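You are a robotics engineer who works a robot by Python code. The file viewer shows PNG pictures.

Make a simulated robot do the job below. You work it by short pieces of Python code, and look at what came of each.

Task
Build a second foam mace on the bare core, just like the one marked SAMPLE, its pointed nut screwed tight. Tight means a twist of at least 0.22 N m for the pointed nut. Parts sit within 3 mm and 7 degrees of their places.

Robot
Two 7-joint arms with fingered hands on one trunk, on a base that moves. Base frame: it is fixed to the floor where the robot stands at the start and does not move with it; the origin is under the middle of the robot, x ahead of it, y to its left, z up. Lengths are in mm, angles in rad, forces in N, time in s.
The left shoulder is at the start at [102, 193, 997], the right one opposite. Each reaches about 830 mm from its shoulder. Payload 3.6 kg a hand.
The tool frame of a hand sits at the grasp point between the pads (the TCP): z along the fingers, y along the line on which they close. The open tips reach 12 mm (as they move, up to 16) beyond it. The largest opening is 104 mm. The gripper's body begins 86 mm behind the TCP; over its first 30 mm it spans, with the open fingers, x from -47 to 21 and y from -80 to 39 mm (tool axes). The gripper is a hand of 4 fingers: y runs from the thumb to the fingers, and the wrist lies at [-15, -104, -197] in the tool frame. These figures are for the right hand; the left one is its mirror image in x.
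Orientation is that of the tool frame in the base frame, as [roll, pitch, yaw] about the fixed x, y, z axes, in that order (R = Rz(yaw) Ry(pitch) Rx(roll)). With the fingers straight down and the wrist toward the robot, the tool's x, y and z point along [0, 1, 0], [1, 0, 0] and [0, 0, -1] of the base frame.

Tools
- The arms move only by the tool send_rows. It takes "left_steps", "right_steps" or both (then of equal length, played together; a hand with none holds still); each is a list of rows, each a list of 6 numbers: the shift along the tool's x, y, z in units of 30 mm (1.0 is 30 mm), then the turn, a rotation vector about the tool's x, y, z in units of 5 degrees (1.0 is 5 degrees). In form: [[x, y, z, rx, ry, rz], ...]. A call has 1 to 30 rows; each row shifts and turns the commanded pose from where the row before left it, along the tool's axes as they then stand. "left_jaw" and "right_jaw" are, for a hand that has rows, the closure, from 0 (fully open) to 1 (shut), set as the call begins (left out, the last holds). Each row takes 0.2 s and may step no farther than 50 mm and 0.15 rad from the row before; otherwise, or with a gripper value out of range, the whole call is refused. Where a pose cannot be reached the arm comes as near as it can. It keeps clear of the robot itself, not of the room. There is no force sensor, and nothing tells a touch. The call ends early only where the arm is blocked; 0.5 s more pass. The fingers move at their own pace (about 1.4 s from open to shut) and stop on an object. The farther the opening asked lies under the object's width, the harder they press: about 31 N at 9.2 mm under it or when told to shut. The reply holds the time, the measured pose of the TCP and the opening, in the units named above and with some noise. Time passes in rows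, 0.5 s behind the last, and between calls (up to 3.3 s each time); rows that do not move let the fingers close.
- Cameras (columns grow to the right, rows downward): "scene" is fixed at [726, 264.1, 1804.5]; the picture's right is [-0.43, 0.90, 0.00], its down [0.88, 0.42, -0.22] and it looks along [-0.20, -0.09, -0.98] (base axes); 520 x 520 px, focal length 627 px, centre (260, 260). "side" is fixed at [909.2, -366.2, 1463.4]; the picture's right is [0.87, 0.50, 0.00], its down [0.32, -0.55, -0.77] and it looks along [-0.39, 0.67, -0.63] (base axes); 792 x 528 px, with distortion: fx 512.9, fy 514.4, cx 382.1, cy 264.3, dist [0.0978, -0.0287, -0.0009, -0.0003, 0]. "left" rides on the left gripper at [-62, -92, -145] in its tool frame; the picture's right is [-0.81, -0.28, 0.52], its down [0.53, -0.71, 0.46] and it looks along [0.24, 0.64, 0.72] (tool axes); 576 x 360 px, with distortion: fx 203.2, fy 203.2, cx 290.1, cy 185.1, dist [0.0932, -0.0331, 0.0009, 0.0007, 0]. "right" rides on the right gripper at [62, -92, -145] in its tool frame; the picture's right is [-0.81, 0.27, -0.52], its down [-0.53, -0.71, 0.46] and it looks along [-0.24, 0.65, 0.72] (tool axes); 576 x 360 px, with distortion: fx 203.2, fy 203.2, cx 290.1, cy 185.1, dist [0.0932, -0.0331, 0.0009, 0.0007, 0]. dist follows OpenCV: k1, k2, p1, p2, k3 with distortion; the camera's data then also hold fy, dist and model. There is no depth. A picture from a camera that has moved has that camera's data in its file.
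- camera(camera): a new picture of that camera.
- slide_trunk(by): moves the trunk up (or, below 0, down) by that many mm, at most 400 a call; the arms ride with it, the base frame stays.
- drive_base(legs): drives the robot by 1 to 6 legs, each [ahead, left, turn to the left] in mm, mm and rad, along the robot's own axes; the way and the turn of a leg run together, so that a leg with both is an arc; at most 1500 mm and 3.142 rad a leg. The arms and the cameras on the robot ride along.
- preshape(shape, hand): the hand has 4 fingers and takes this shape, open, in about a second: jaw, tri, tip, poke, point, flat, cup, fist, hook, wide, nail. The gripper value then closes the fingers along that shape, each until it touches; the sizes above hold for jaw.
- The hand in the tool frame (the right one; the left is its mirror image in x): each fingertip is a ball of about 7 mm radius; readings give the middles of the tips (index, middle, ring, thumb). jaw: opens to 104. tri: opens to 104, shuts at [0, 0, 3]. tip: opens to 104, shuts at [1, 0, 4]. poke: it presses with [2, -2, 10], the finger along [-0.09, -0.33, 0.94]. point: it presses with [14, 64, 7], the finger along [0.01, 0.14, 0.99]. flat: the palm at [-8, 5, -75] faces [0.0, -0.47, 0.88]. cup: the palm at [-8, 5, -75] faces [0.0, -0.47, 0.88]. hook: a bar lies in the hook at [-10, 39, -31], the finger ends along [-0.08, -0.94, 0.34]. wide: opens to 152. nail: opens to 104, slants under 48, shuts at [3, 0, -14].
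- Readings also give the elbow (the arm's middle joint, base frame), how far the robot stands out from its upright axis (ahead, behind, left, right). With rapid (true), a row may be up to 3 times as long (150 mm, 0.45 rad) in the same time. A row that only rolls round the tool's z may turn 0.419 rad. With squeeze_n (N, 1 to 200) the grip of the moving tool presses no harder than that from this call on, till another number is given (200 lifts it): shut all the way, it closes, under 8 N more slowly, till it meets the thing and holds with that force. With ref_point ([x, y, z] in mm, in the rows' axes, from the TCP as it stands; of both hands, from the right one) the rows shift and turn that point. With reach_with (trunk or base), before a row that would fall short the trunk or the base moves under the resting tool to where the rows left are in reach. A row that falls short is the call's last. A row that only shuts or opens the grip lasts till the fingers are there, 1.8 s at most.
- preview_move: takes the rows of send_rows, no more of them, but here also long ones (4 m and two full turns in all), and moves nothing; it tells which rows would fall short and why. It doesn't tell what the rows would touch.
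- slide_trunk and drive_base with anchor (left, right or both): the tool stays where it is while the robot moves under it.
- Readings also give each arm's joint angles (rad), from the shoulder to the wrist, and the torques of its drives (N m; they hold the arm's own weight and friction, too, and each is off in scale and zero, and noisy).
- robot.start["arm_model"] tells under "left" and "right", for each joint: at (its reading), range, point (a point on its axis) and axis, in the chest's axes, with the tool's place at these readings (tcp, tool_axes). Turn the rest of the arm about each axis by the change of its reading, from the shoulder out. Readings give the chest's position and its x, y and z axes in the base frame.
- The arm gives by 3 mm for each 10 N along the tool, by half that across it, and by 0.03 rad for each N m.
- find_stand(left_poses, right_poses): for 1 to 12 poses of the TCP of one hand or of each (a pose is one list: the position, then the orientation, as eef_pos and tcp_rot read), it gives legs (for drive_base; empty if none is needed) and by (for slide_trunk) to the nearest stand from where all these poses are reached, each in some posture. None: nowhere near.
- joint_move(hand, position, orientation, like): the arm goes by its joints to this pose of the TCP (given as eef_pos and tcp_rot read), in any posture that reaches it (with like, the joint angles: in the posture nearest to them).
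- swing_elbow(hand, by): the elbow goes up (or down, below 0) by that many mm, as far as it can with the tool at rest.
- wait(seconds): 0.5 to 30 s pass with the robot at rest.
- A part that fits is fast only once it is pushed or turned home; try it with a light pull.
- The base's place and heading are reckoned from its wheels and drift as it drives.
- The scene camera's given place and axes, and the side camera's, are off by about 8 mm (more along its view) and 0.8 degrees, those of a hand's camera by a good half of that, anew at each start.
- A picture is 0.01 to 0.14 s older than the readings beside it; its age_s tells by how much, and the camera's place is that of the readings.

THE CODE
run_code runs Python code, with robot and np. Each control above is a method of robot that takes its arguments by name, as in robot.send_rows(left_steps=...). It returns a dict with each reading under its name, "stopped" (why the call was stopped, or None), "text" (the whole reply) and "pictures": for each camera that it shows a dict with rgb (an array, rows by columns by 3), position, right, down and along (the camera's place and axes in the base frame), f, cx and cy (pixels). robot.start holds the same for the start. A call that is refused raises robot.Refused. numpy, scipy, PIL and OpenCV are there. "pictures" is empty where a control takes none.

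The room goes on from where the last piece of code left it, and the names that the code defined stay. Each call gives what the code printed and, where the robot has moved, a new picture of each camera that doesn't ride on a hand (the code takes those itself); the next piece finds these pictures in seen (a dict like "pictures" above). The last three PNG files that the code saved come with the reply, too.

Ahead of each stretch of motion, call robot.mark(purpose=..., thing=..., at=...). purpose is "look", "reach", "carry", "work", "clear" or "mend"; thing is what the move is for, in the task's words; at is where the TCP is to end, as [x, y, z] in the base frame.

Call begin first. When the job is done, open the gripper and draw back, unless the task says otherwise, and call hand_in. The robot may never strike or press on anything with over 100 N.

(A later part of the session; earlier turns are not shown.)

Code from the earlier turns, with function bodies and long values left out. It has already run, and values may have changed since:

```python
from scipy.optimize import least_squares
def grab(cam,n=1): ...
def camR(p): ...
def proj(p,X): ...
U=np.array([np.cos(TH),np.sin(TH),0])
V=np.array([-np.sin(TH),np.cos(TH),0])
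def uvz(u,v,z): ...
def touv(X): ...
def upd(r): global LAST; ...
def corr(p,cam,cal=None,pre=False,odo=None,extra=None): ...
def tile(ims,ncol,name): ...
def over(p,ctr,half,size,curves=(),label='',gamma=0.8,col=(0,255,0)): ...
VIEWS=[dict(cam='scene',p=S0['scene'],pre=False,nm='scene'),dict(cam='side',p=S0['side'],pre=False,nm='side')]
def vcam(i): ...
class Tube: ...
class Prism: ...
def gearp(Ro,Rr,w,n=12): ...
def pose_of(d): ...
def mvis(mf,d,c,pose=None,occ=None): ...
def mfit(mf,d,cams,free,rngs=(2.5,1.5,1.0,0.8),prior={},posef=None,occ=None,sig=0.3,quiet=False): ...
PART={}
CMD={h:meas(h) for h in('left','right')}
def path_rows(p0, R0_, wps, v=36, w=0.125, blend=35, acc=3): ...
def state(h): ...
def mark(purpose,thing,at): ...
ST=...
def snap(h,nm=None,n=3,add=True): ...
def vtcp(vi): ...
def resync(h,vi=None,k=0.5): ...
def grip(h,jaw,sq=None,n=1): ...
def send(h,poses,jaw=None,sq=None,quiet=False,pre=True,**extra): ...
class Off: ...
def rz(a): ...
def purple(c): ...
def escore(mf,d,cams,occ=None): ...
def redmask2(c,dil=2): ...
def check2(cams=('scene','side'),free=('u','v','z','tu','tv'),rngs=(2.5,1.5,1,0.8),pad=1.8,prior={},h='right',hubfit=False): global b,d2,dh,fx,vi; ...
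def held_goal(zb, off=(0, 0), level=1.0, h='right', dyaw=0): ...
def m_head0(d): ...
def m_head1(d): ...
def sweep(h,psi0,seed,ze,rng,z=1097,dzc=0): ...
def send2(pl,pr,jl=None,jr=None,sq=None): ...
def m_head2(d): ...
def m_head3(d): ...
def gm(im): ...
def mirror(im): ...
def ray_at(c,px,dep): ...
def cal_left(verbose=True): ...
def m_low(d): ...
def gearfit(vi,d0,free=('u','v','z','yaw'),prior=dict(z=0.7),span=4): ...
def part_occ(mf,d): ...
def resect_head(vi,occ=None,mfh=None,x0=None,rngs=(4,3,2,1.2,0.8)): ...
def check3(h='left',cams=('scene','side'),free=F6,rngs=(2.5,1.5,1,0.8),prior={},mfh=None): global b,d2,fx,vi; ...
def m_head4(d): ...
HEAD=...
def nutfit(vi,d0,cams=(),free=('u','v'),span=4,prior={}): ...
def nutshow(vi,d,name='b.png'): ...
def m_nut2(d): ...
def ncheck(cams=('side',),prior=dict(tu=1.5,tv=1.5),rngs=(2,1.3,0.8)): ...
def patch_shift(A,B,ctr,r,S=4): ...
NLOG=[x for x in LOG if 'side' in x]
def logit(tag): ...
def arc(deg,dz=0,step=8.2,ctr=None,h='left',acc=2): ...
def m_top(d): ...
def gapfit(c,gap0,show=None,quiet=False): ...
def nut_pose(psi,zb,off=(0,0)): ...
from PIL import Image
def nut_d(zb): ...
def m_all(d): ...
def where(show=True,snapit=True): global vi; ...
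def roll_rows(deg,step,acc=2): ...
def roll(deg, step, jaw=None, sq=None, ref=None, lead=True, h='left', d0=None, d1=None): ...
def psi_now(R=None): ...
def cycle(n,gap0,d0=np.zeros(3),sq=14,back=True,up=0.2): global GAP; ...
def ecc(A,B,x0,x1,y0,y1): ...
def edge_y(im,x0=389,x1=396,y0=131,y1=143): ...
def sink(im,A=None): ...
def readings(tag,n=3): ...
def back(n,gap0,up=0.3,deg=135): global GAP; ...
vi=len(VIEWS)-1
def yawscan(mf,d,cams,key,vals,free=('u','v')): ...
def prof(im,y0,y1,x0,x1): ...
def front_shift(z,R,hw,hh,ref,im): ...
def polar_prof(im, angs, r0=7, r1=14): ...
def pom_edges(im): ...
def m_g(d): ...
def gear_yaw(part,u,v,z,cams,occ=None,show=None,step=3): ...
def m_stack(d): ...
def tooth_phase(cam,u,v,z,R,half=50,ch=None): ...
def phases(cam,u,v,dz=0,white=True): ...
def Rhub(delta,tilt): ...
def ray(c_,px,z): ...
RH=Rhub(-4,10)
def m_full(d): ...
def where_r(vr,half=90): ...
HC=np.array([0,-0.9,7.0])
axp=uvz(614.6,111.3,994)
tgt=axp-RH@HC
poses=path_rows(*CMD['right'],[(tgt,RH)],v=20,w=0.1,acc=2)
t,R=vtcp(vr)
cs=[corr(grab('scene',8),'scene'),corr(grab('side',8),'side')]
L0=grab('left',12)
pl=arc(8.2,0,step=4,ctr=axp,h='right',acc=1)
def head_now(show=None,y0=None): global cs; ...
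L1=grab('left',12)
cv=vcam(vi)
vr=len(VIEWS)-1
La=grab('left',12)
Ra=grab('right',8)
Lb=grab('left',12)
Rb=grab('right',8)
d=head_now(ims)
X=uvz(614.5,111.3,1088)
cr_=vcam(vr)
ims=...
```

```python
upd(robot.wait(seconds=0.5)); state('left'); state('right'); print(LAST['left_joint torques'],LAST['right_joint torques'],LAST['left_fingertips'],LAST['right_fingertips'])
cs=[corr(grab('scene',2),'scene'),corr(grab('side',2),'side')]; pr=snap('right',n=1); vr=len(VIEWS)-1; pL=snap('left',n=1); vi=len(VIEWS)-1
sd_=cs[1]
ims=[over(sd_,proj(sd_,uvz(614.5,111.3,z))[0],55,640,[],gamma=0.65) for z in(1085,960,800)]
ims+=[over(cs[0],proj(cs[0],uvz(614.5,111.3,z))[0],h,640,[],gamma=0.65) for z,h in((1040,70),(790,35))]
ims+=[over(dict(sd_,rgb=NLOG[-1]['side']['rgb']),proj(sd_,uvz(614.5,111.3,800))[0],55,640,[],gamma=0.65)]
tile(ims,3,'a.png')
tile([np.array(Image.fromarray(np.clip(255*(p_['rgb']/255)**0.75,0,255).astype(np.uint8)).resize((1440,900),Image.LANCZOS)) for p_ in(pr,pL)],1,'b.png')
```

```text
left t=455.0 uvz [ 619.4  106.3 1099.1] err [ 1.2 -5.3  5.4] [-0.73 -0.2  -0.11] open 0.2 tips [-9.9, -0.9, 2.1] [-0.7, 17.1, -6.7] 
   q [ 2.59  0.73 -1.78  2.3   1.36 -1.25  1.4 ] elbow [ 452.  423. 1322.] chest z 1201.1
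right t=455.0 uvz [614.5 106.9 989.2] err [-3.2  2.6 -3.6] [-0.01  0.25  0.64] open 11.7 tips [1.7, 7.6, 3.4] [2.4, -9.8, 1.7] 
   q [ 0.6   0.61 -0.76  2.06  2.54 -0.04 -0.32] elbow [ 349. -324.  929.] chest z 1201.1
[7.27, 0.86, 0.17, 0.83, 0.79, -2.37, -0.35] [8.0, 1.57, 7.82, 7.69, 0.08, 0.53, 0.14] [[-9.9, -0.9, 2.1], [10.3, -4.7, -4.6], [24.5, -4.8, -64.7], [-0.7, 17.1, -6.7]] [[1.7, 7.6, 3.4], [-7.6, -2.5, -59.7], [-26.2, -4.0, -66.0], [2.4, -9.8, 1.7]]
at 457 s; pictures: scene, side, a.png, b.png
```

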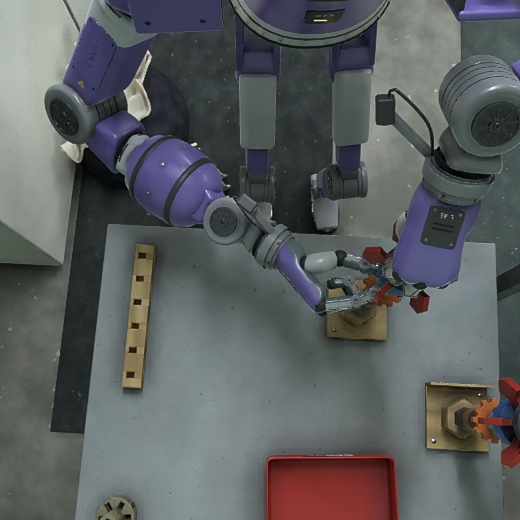

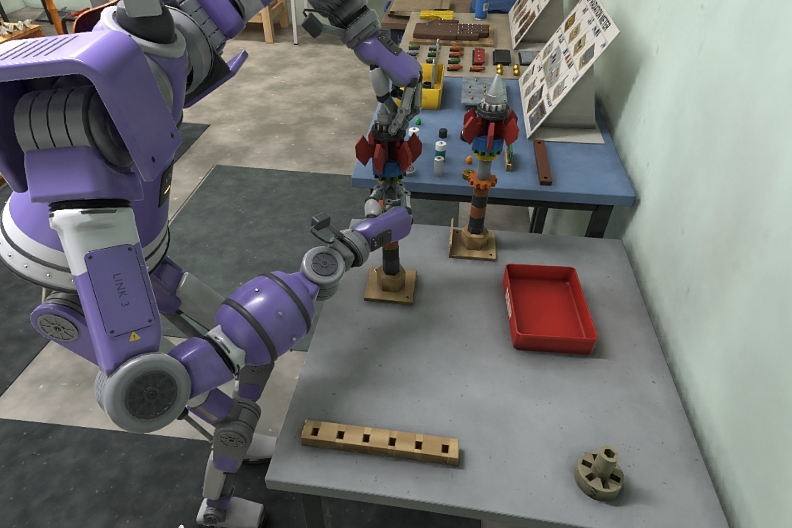

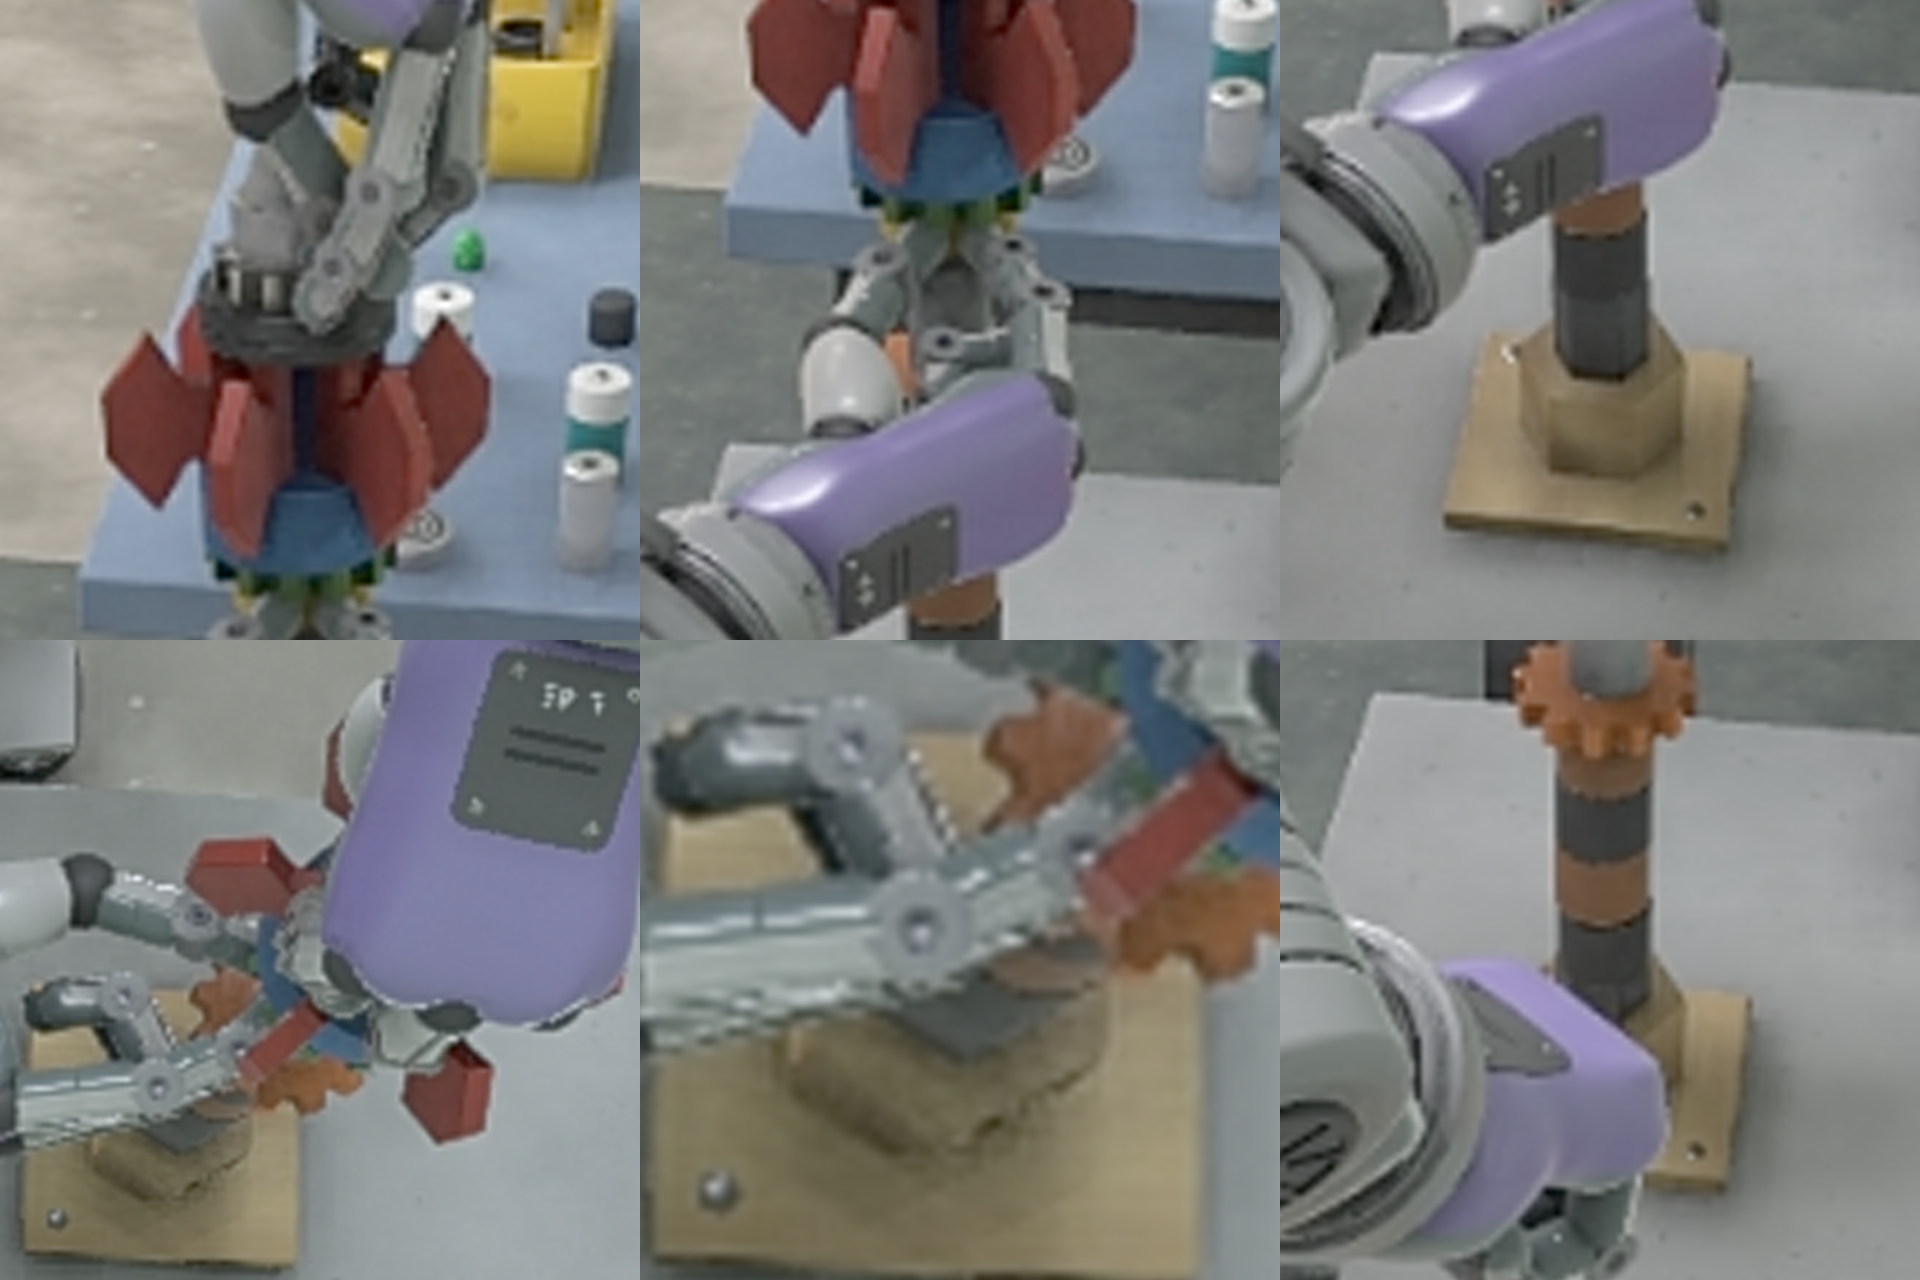

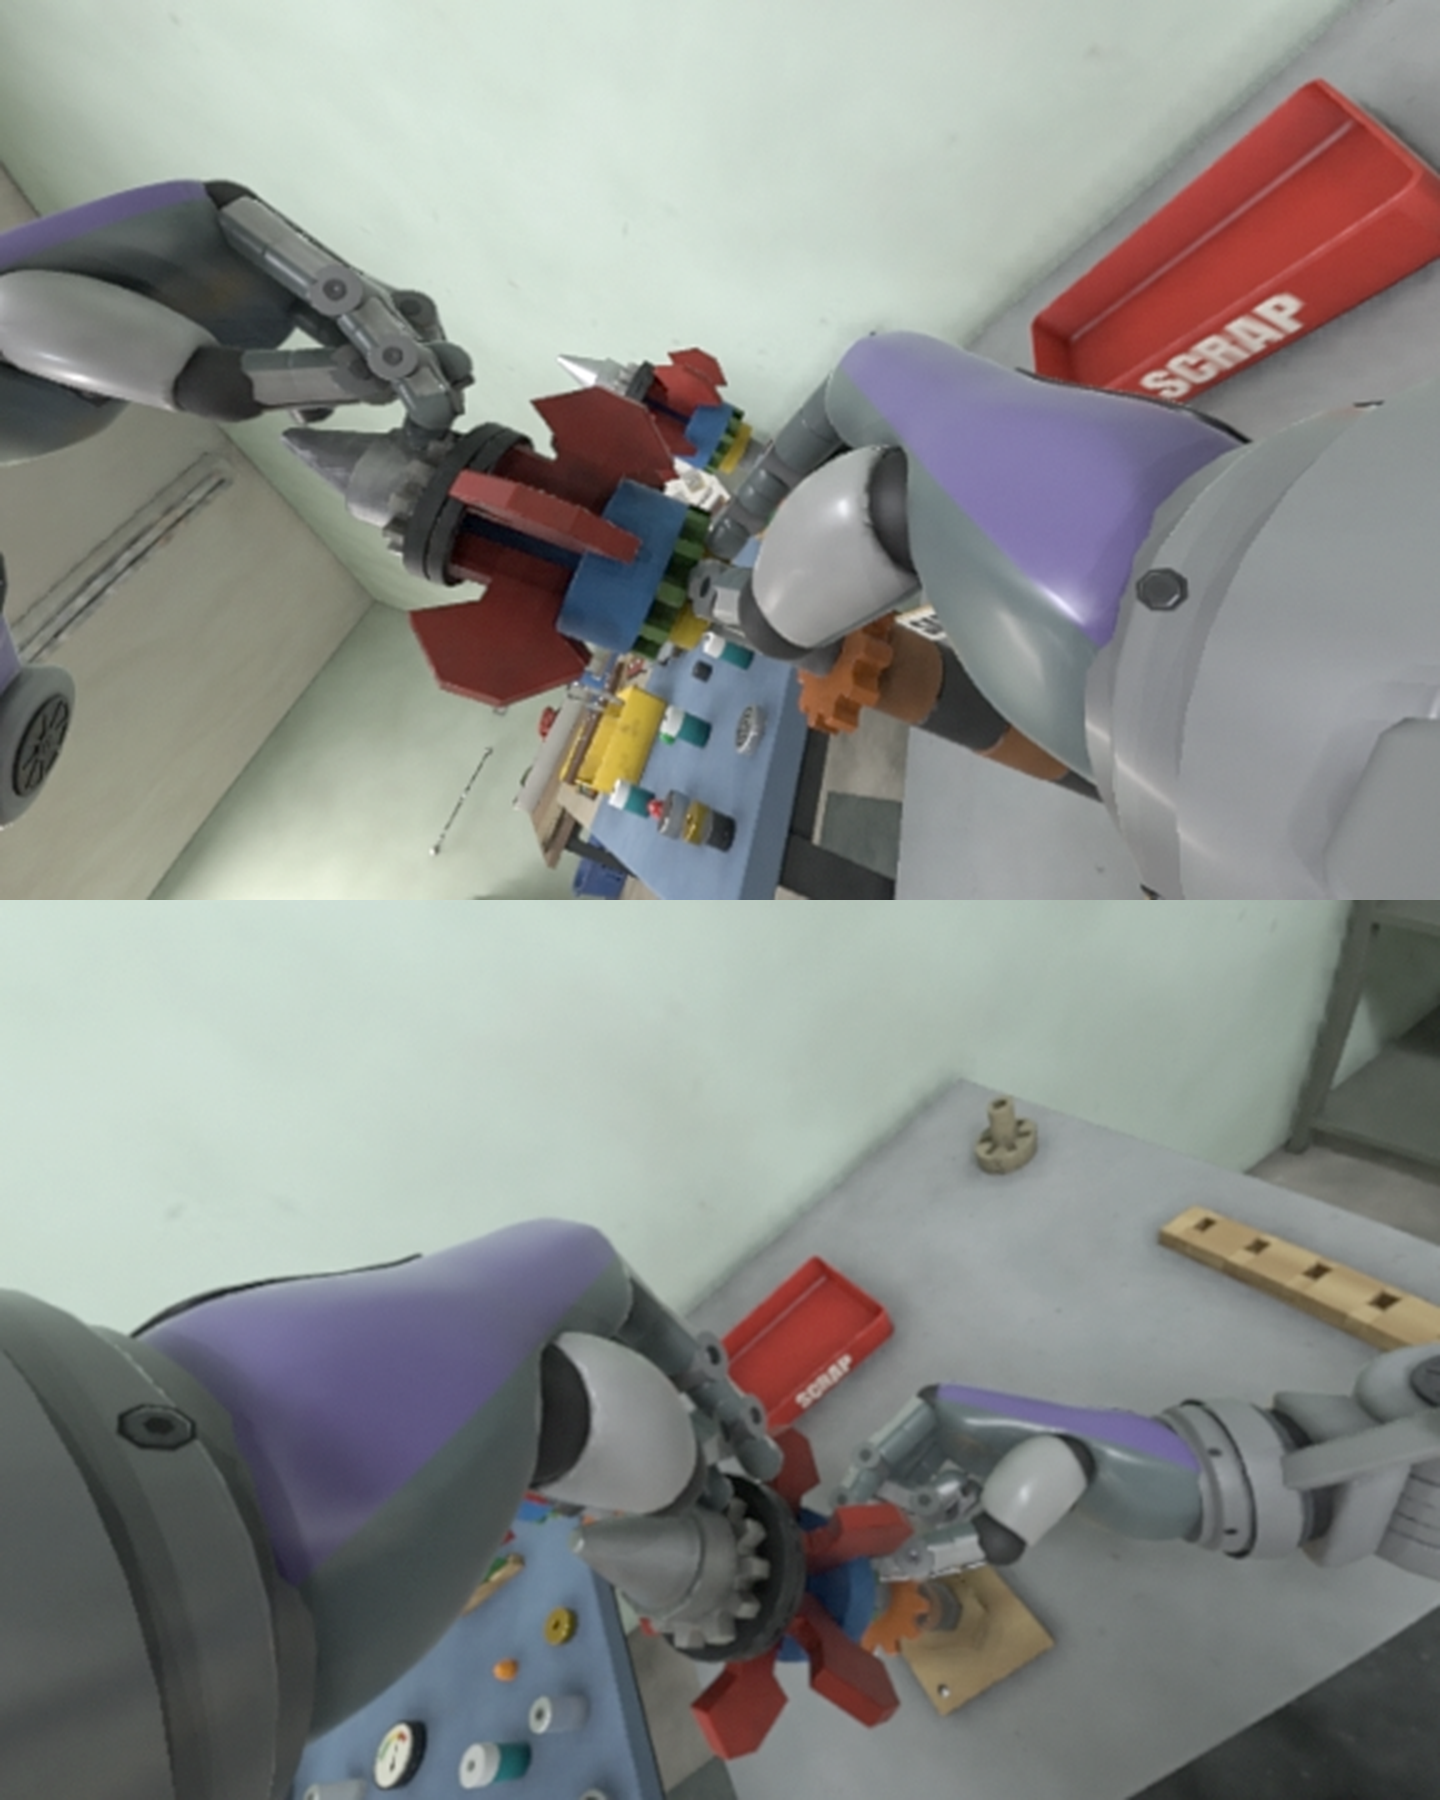

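```python
def m_mace(d):
    o=m_all(d)+[Tube(-143,-93.5,13.2),Tube(-93.5,-81.5,21.6),Off(Prism(gearp(29.3,24.7,6.5),-81.4,-71,ne=1,nv=1),[0,0,0],rz(d['yg'])),Off(Prism(gearp(29.1,24.7,6.5),-153.2,-143,ne=1,nv=1),[0,0,0],rz(d['yo']))]
    o+=[Tube(-153.2-27*(i+1),-153.2-27*i,16.3,n=20,ns=3,ends=(1,0)) for i in range(4)]
    return o
cl_=corr(pL,'left'); cl_['mask']=pL['mask']; cr_=corr(pr,'right'); cr_['mask']=pr['mask']
cams4=[dict(c_,mask=purple(c_)) for c_ in cs]+[cr_,cl_]
def tri(obs):
    A=np.zeros((3,3)); b=np.zeros(3)
    for c_,px in obs:
        f=lambda y:(proj(c_,(c_['position']+camR(c_)@np.array([y[0],y[1],1.])*200)[None])[0]-px)
        y=least_squares(f,[0,0]).x; d_=camR(c_)@np.array([y[0],y[1],1.]); d_/=np.linalg.norm(d_); M=np.eye(3)-np.outer(d_,d_); A+=M; b+=M@c_['position']
    return np.linalg.solve(A,b)
pc=proj(sd_,uvz(614.5,111.3,1085))[0]; s_=110/640
tip=tri([(cr_,np.array([283,436])/2.5),(cl_,np.array([577,1545-900])/2.5),(sd_,pc+(np.array([265,148])-320)*s_)]); print('tip',touv(tip))
base_=uvz(614.3,111.3,790); ax=tip-base_; ax/=np.linalg.norm(ax); print('axis',touv(ax),np.degrees(np.arccos(ax[2])))
o_=tip-ax*68.5; u_,v_,z_=touv(o_); best=[]
for y in range(10,40,4):
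    d=dict(HEAD,u=u_,v=v_,z=z_,tu=-np.degrees(np.arcsin(ax@V)),tv=np.degrees(np.arcsin(ax@U)),yaw=y,yg=0,yo=0,gap=0.3)
    d=mfit(m_head2,d,cams4,['u','v','z','yaw'],rngs=(4,2.5,1.5),quiet=True); best.append((escore(m_head2,d,cams4).sum(),d)); print(y,round(best[-1][0]),{k:round(d[k],1) for k in('u','v','z','tu','tv','yaw')})
M=max(best,key=lambda x:x[0])[1]; M=mfit(m_mace,M,cams4,['u','v','z','tu','tv','yaw','yg','yo','yw'],rngs=(3,2,1.3,0.9))
t,R=pose_of(M); print('pommel top',touv(t+R@[0,0,-261.2]))
ims=[]
for c_,hf,X in ((cams4[1],110,uvz(614,120,960)),(cams4[0],70,uvz(614,120,1000)),(cr_,130,uvz(614,125,1010)),(cl_,90,uvz(614,125,1010))):
    x=mvis(m_mace,M,c_); ims.append(over(c_,proj(c_,X)[0],hf,900,[x[2][x[4]]],gamma=0.7))
tile(ims,2,'a.png')
```

```text
tip [ 599.376  132.655 1138.102]
axis [-0.043  0.061  0.997] 4.280186329525919
10 408 {'u': 603.4, 'v': 129.3, 'z': 1070.6, 'tu': np.float64(-3.5), 'tv': np.float64(-2.5), 'yaw': 8.4}
14 414 {'u': 602.7, 'v': 127.7, 'z': 1070.0, 'tu': np.float64(-3.5), 'tv': np.float64(-2.5), 'yaw': 14.0}
18 403 {'u': 602.5, 'v': 129.9, 'z': 1070.3, 'tu': np.float64(-3.5), 'tv': np.float64(-2.5), 'yaw': 18.7}
22 447 {'u': 602.6, 'v': 129.1, 'z': 1069.8, 'tu': np.float64(-3.5), 'tv': np.float64(-2.5), 'yaw': 22.2}
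26 413 {'u': 601.8, 'v': 127.5, 'z': 1069.7, 'tu': np.float64(-3.5), 'tv': np.float64(-2.5), 'yaw': 25.2}
30 385 {'u': 602.4, 'v': 128.7, 'z': 1070.0, 'tu': np.float64(-3.5), 'tv': np.float64(-2.5), 'yaw': 31.4}
34 413 {'u': 601.9, 'v': 128.3, 'z': 1069.9, 'tu': np.float64(-3.5), 'tv': np.float64(-2.5), 'yaw': 34.6}
38 377 {'u': 602.4, 'v': 128.6, 'z': 1069.2, 'tu': np.float64(-3.5), 'tv': np.float64(-2.5), 'yaw': 36.5}
u=602.52(0.03) v=129.28(0.04) z=1069.59(0.04) tu=-3.82(0.03) tv=-2.56(0.02) yaw=22.37(0.05) yg=0.69(0.32) yo=1.48(0.26) yw=-1.67(0.52) n [426, 596, 402, 366] cost 0.79
pommel top [614.18  111.901 809.226]
at 457 s; pictures: a.png
```

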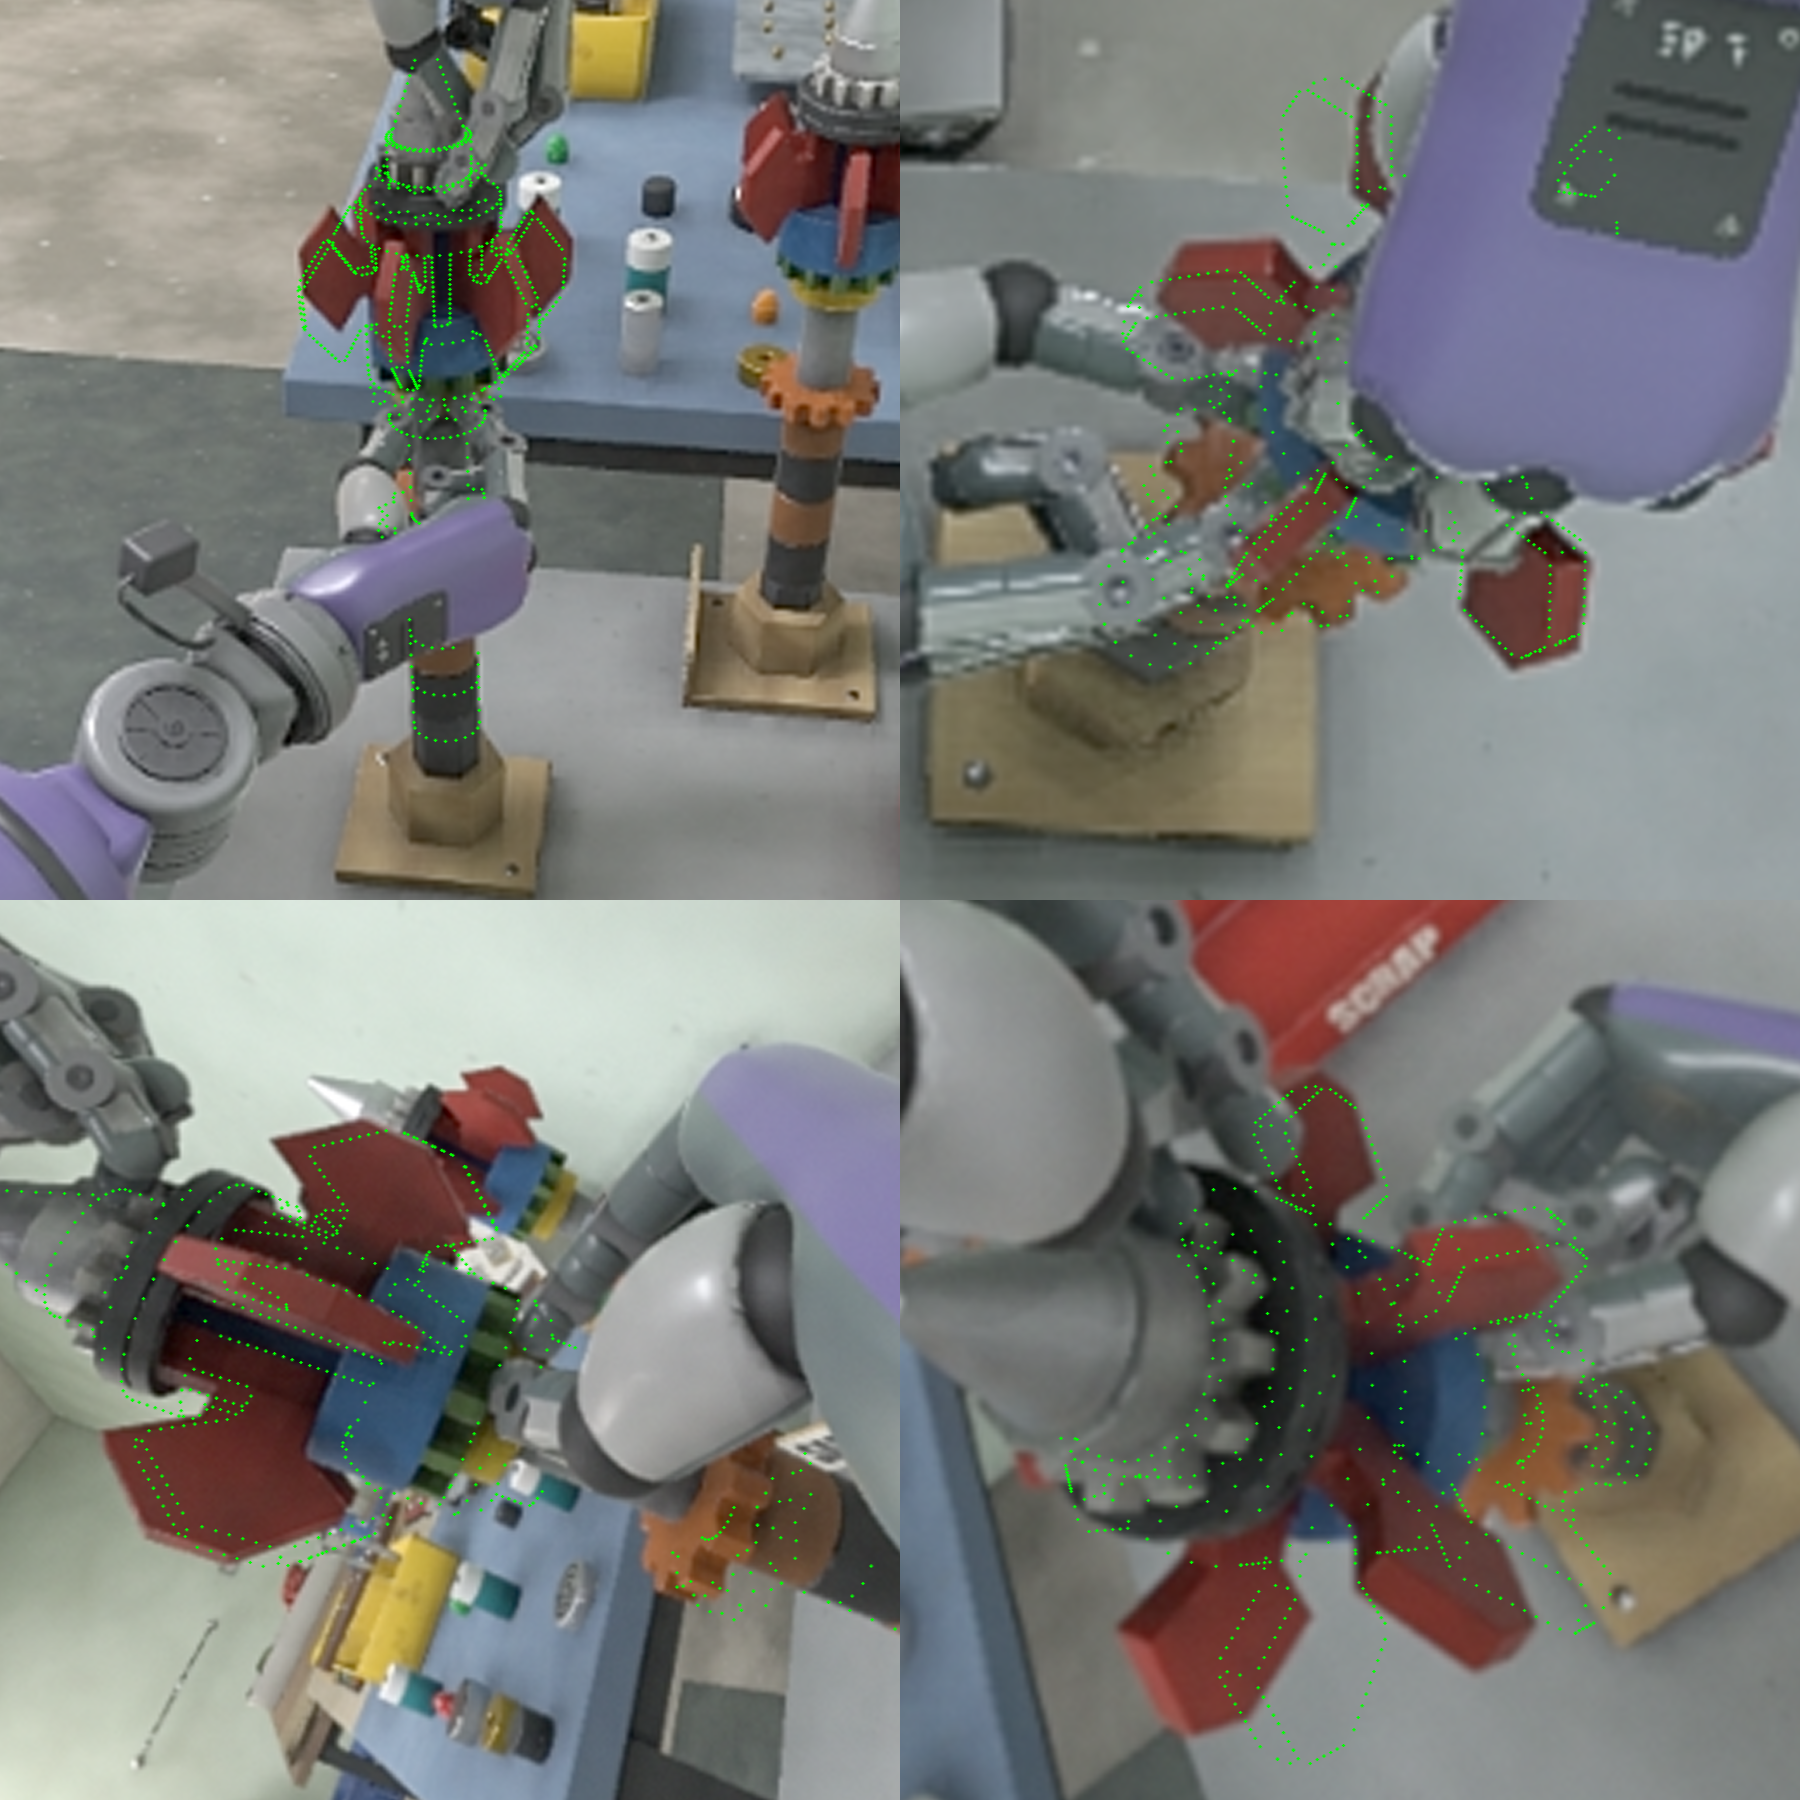

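```python
best=[]
for z in(1076,1080):
  for y in (6,10,14,18):
    d=dict(M,z=z,v=131,u=602,yaw=y,tu=-4.2,tv=-2.6)
    d=mfit(m_head2,d,cams4,['u','v','z','yaw'],rngs=(4,2.5,1.5),quiet=True); best.append((escore(m_head2,d,cams4).sum(),d)); print(z,y,round(best[-1][0]),{k:round(float(d[k]),1) for k in('u','v','z','tu','tv','yaw')})
M=max(best,key=lambda x:x[0])[1]; M=mfit(m_mace,M,cams4,['u','v','z','tu','tv','yaw','yg','yo','yw'],rngs=(3,2,1.3,0.9))
t,R=pose_of(M); print('pommel top',touv(t+R@[0,0,-261.2]))
ims=[]
for c_,hf,X in ((cams4[1],110,uvz(614,120,960)),(cams4[0],70,uvz(614,120,1000)),(cr_,130,uvz(614,125,1010)),(cl_,90,uvz(614,125,1010))):
    x=mvis(m_mace,M,c_); ims.append(over(c_,proj(c_,X)[0],hf,900,[x[2][x[4]]],gamma=0.7))
tile(ims,2,'a.png')
```

```text
1076 6 459 {'u': 603.0, 'v': 131.5, 'z': 1077.7, 'tu': -4.2, 'tv': -2.6, 'yaw': 6.5}
1076 10 478 {'u': 603.8, 'v': 131.8, 'z': 1077.8, 'tu': -4.2, 'tv': -2.6, 'yaw': 8.3}
1076 14 704 {'u': 604.0, 'v': 133.5, 'z': 1078.2, 'tu': -4.2, 'tv': -2.6, 'yaw': 14.5}
1076 18 705 {'u': 603.9, 'v': 133.4, 'z': 1078.2, 'tu': -4.2, 'tv': -2.6, 'yaw': 14.6}
1080 6 478 {'u': 603.7, 'v': 132.0, 'z': 1077.9, 'tu': -4.2, 'tv': -2.6, 'yaw': 6.4}
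1080 10 472 {'u': 604.0, 'v': 131.9, 'z': 1077.9, 'tu': -4.2, 'tv': -2.6, 'yaw': 8.5}
1080 14 704 {'u': 604.0, 'v': 133.6, 'z': 1078.2, 'tu': -4.2, 'tv': -2.6, 'yaw': 14.4}
1080 18 706 {'u': 603.9, 'v': 133.6, 'z': 1078.3, 'tu': -4.2, 'tv': -2.6, 'yaw': 14.5}
u=604.26(0.02) v=133.72(0.03) z=1078.08(0.03) tu=-4.31(0.03) tv=-2.02(0.02) yaw=14.58(0.03) yg=-0.41(0.20) yo=1.41(0.21) yw=-2.42(0.31) n [466, 729, 503, 392] cost 0.84
pommel top [613.489 114.093 817.781]
at 457 s; pictures: a.png
```

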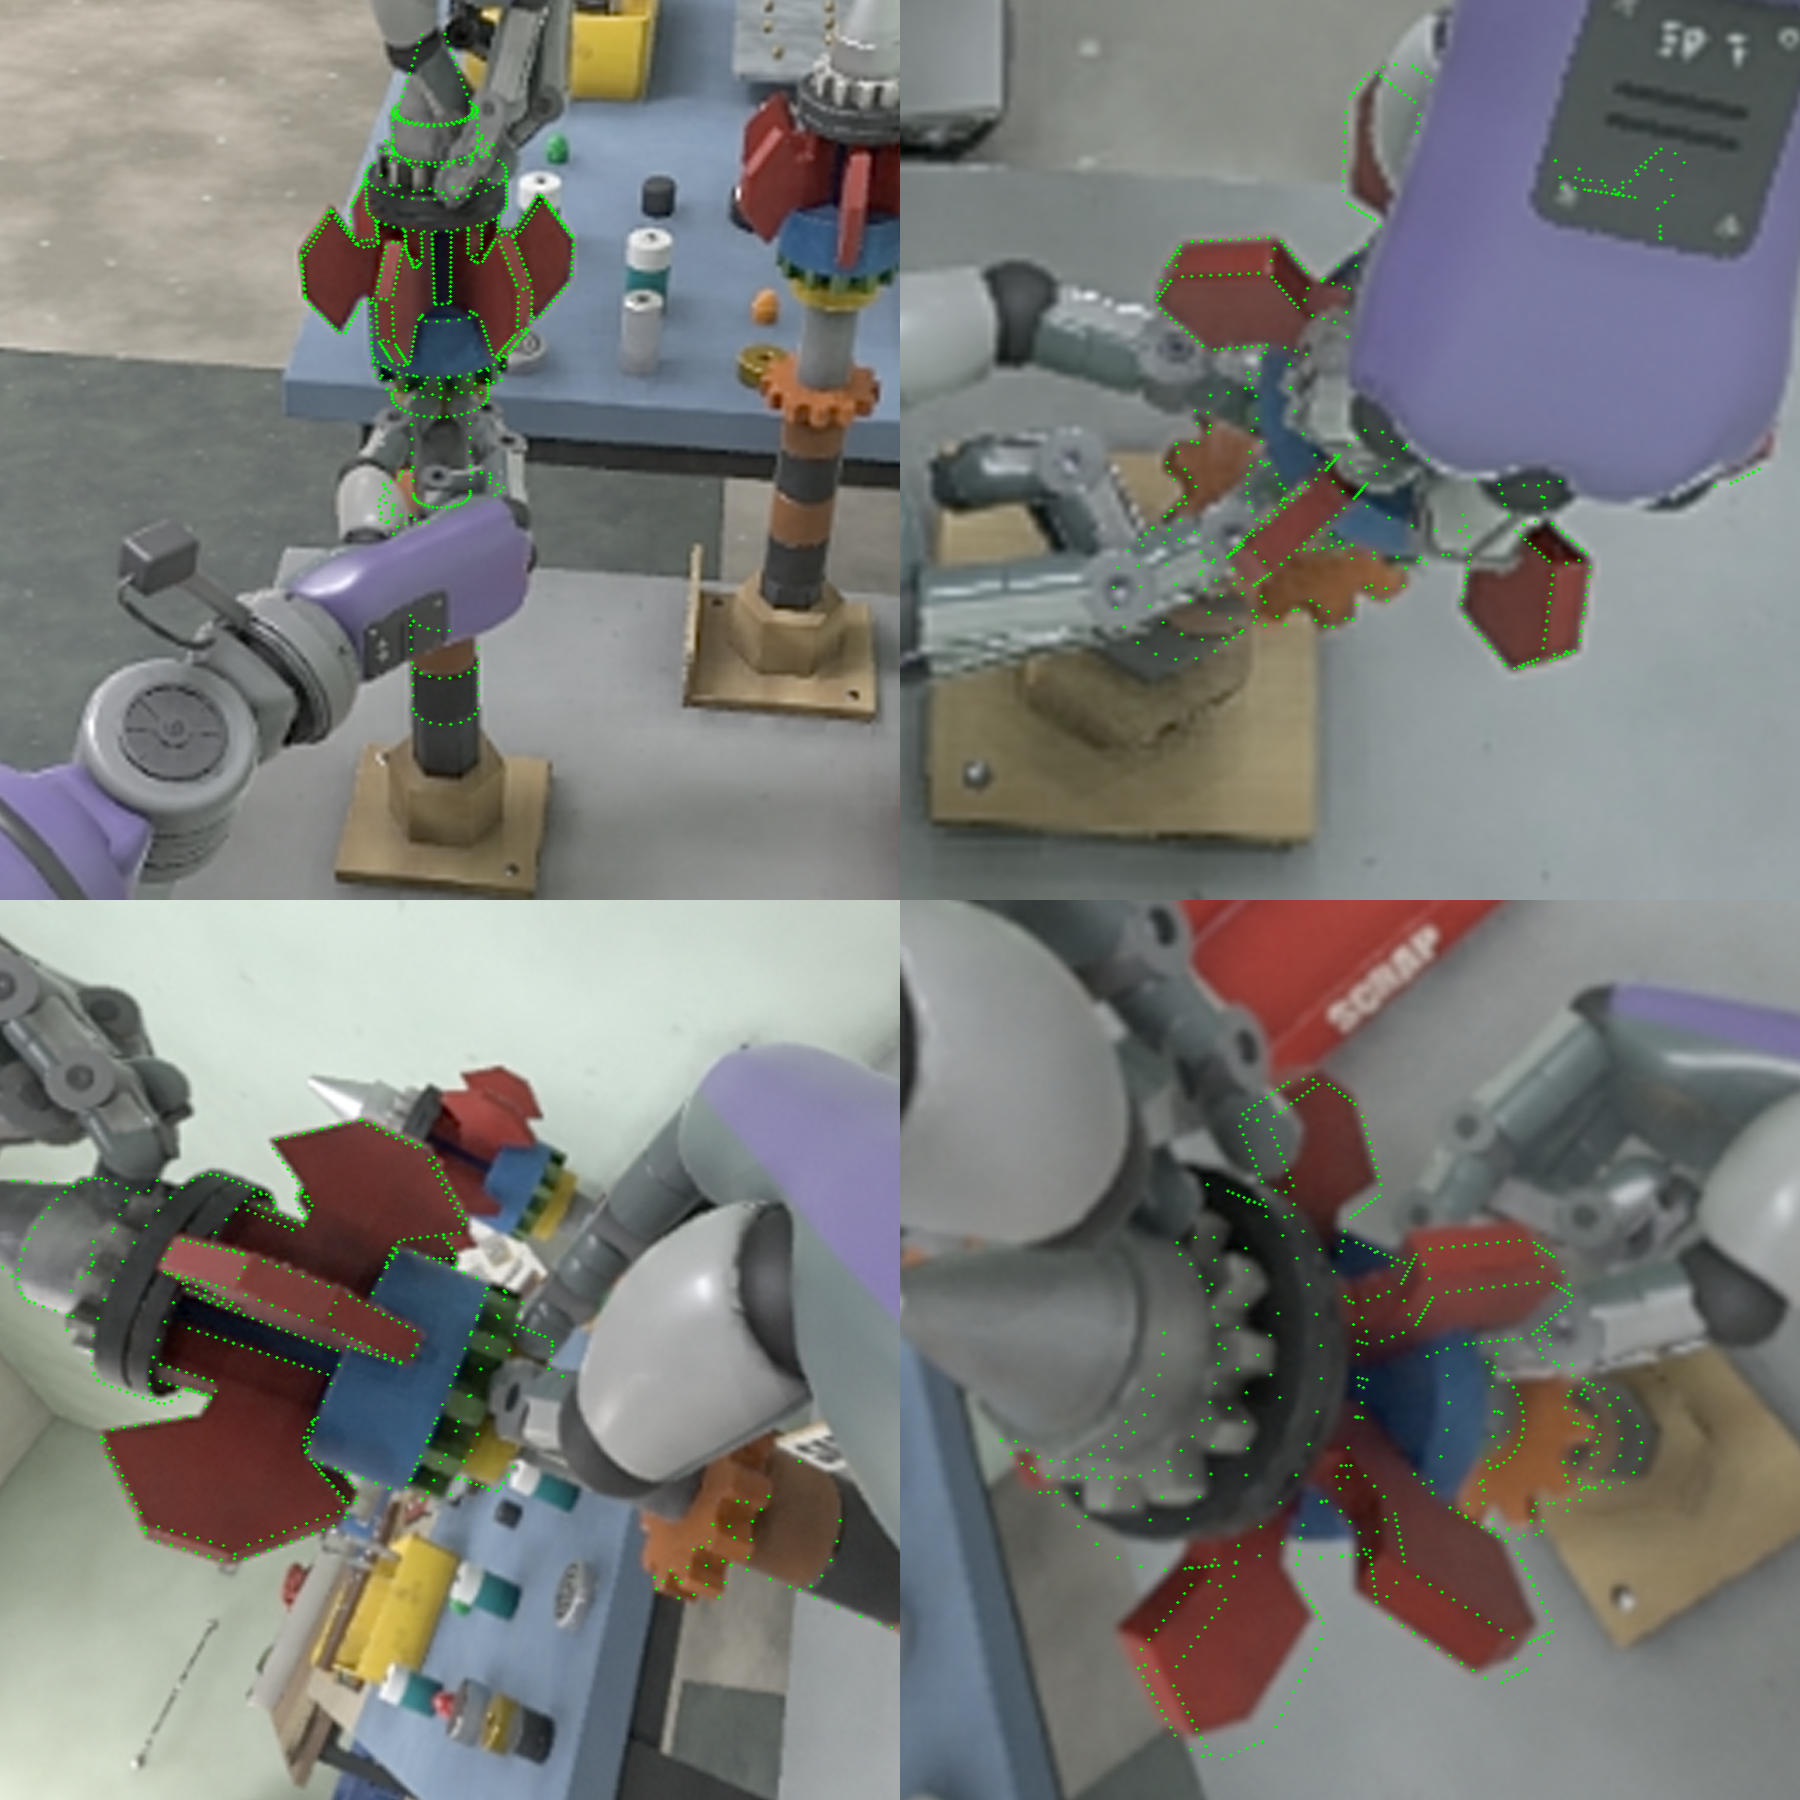

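```python
print({k:(round(float(v),1)) for k,v in ST.items() if not k.startswith('_')}); print(PART['plate'][1]['z'])
sdh=corr(grab('side',6),'side'); sch=corr(grab('scene',4),'scene')
X=uvz(614.3,111.3,790)
ims=[over(sdh,proj(sdh,X)[0],24,900,[],gamma=0.55),over(sdh,proj(sdh,uvz(787,272,792))[0],24*0.9,900,[],gamma=0.55),over(sch,proj(sch,X)[0],24,900,[],gamma=0.55),over(cl_,proj(cl_,X)[0],22,900,[],gamma=0.55)]
tile(ims,2,'a.png')
s1,_=patch_shift(cs[1]['rgb'],sdh['rgb'],proj(sdh,uvz(605,130,1030))[0],(35,20)); print('moved since',s1)
```

```text
{'u': 615.4, 'v': 112.8, 'z': 754.8, 'yaw': -0.6, 'a': 48.5, 't': 8.0, 'af1': 51.2, 'h1': 36.3, 'af2': 29.4, 'h2': 52.7}
748.4174044354477
moved since [0. 0.]
at 462 s; pictures: a.png
```

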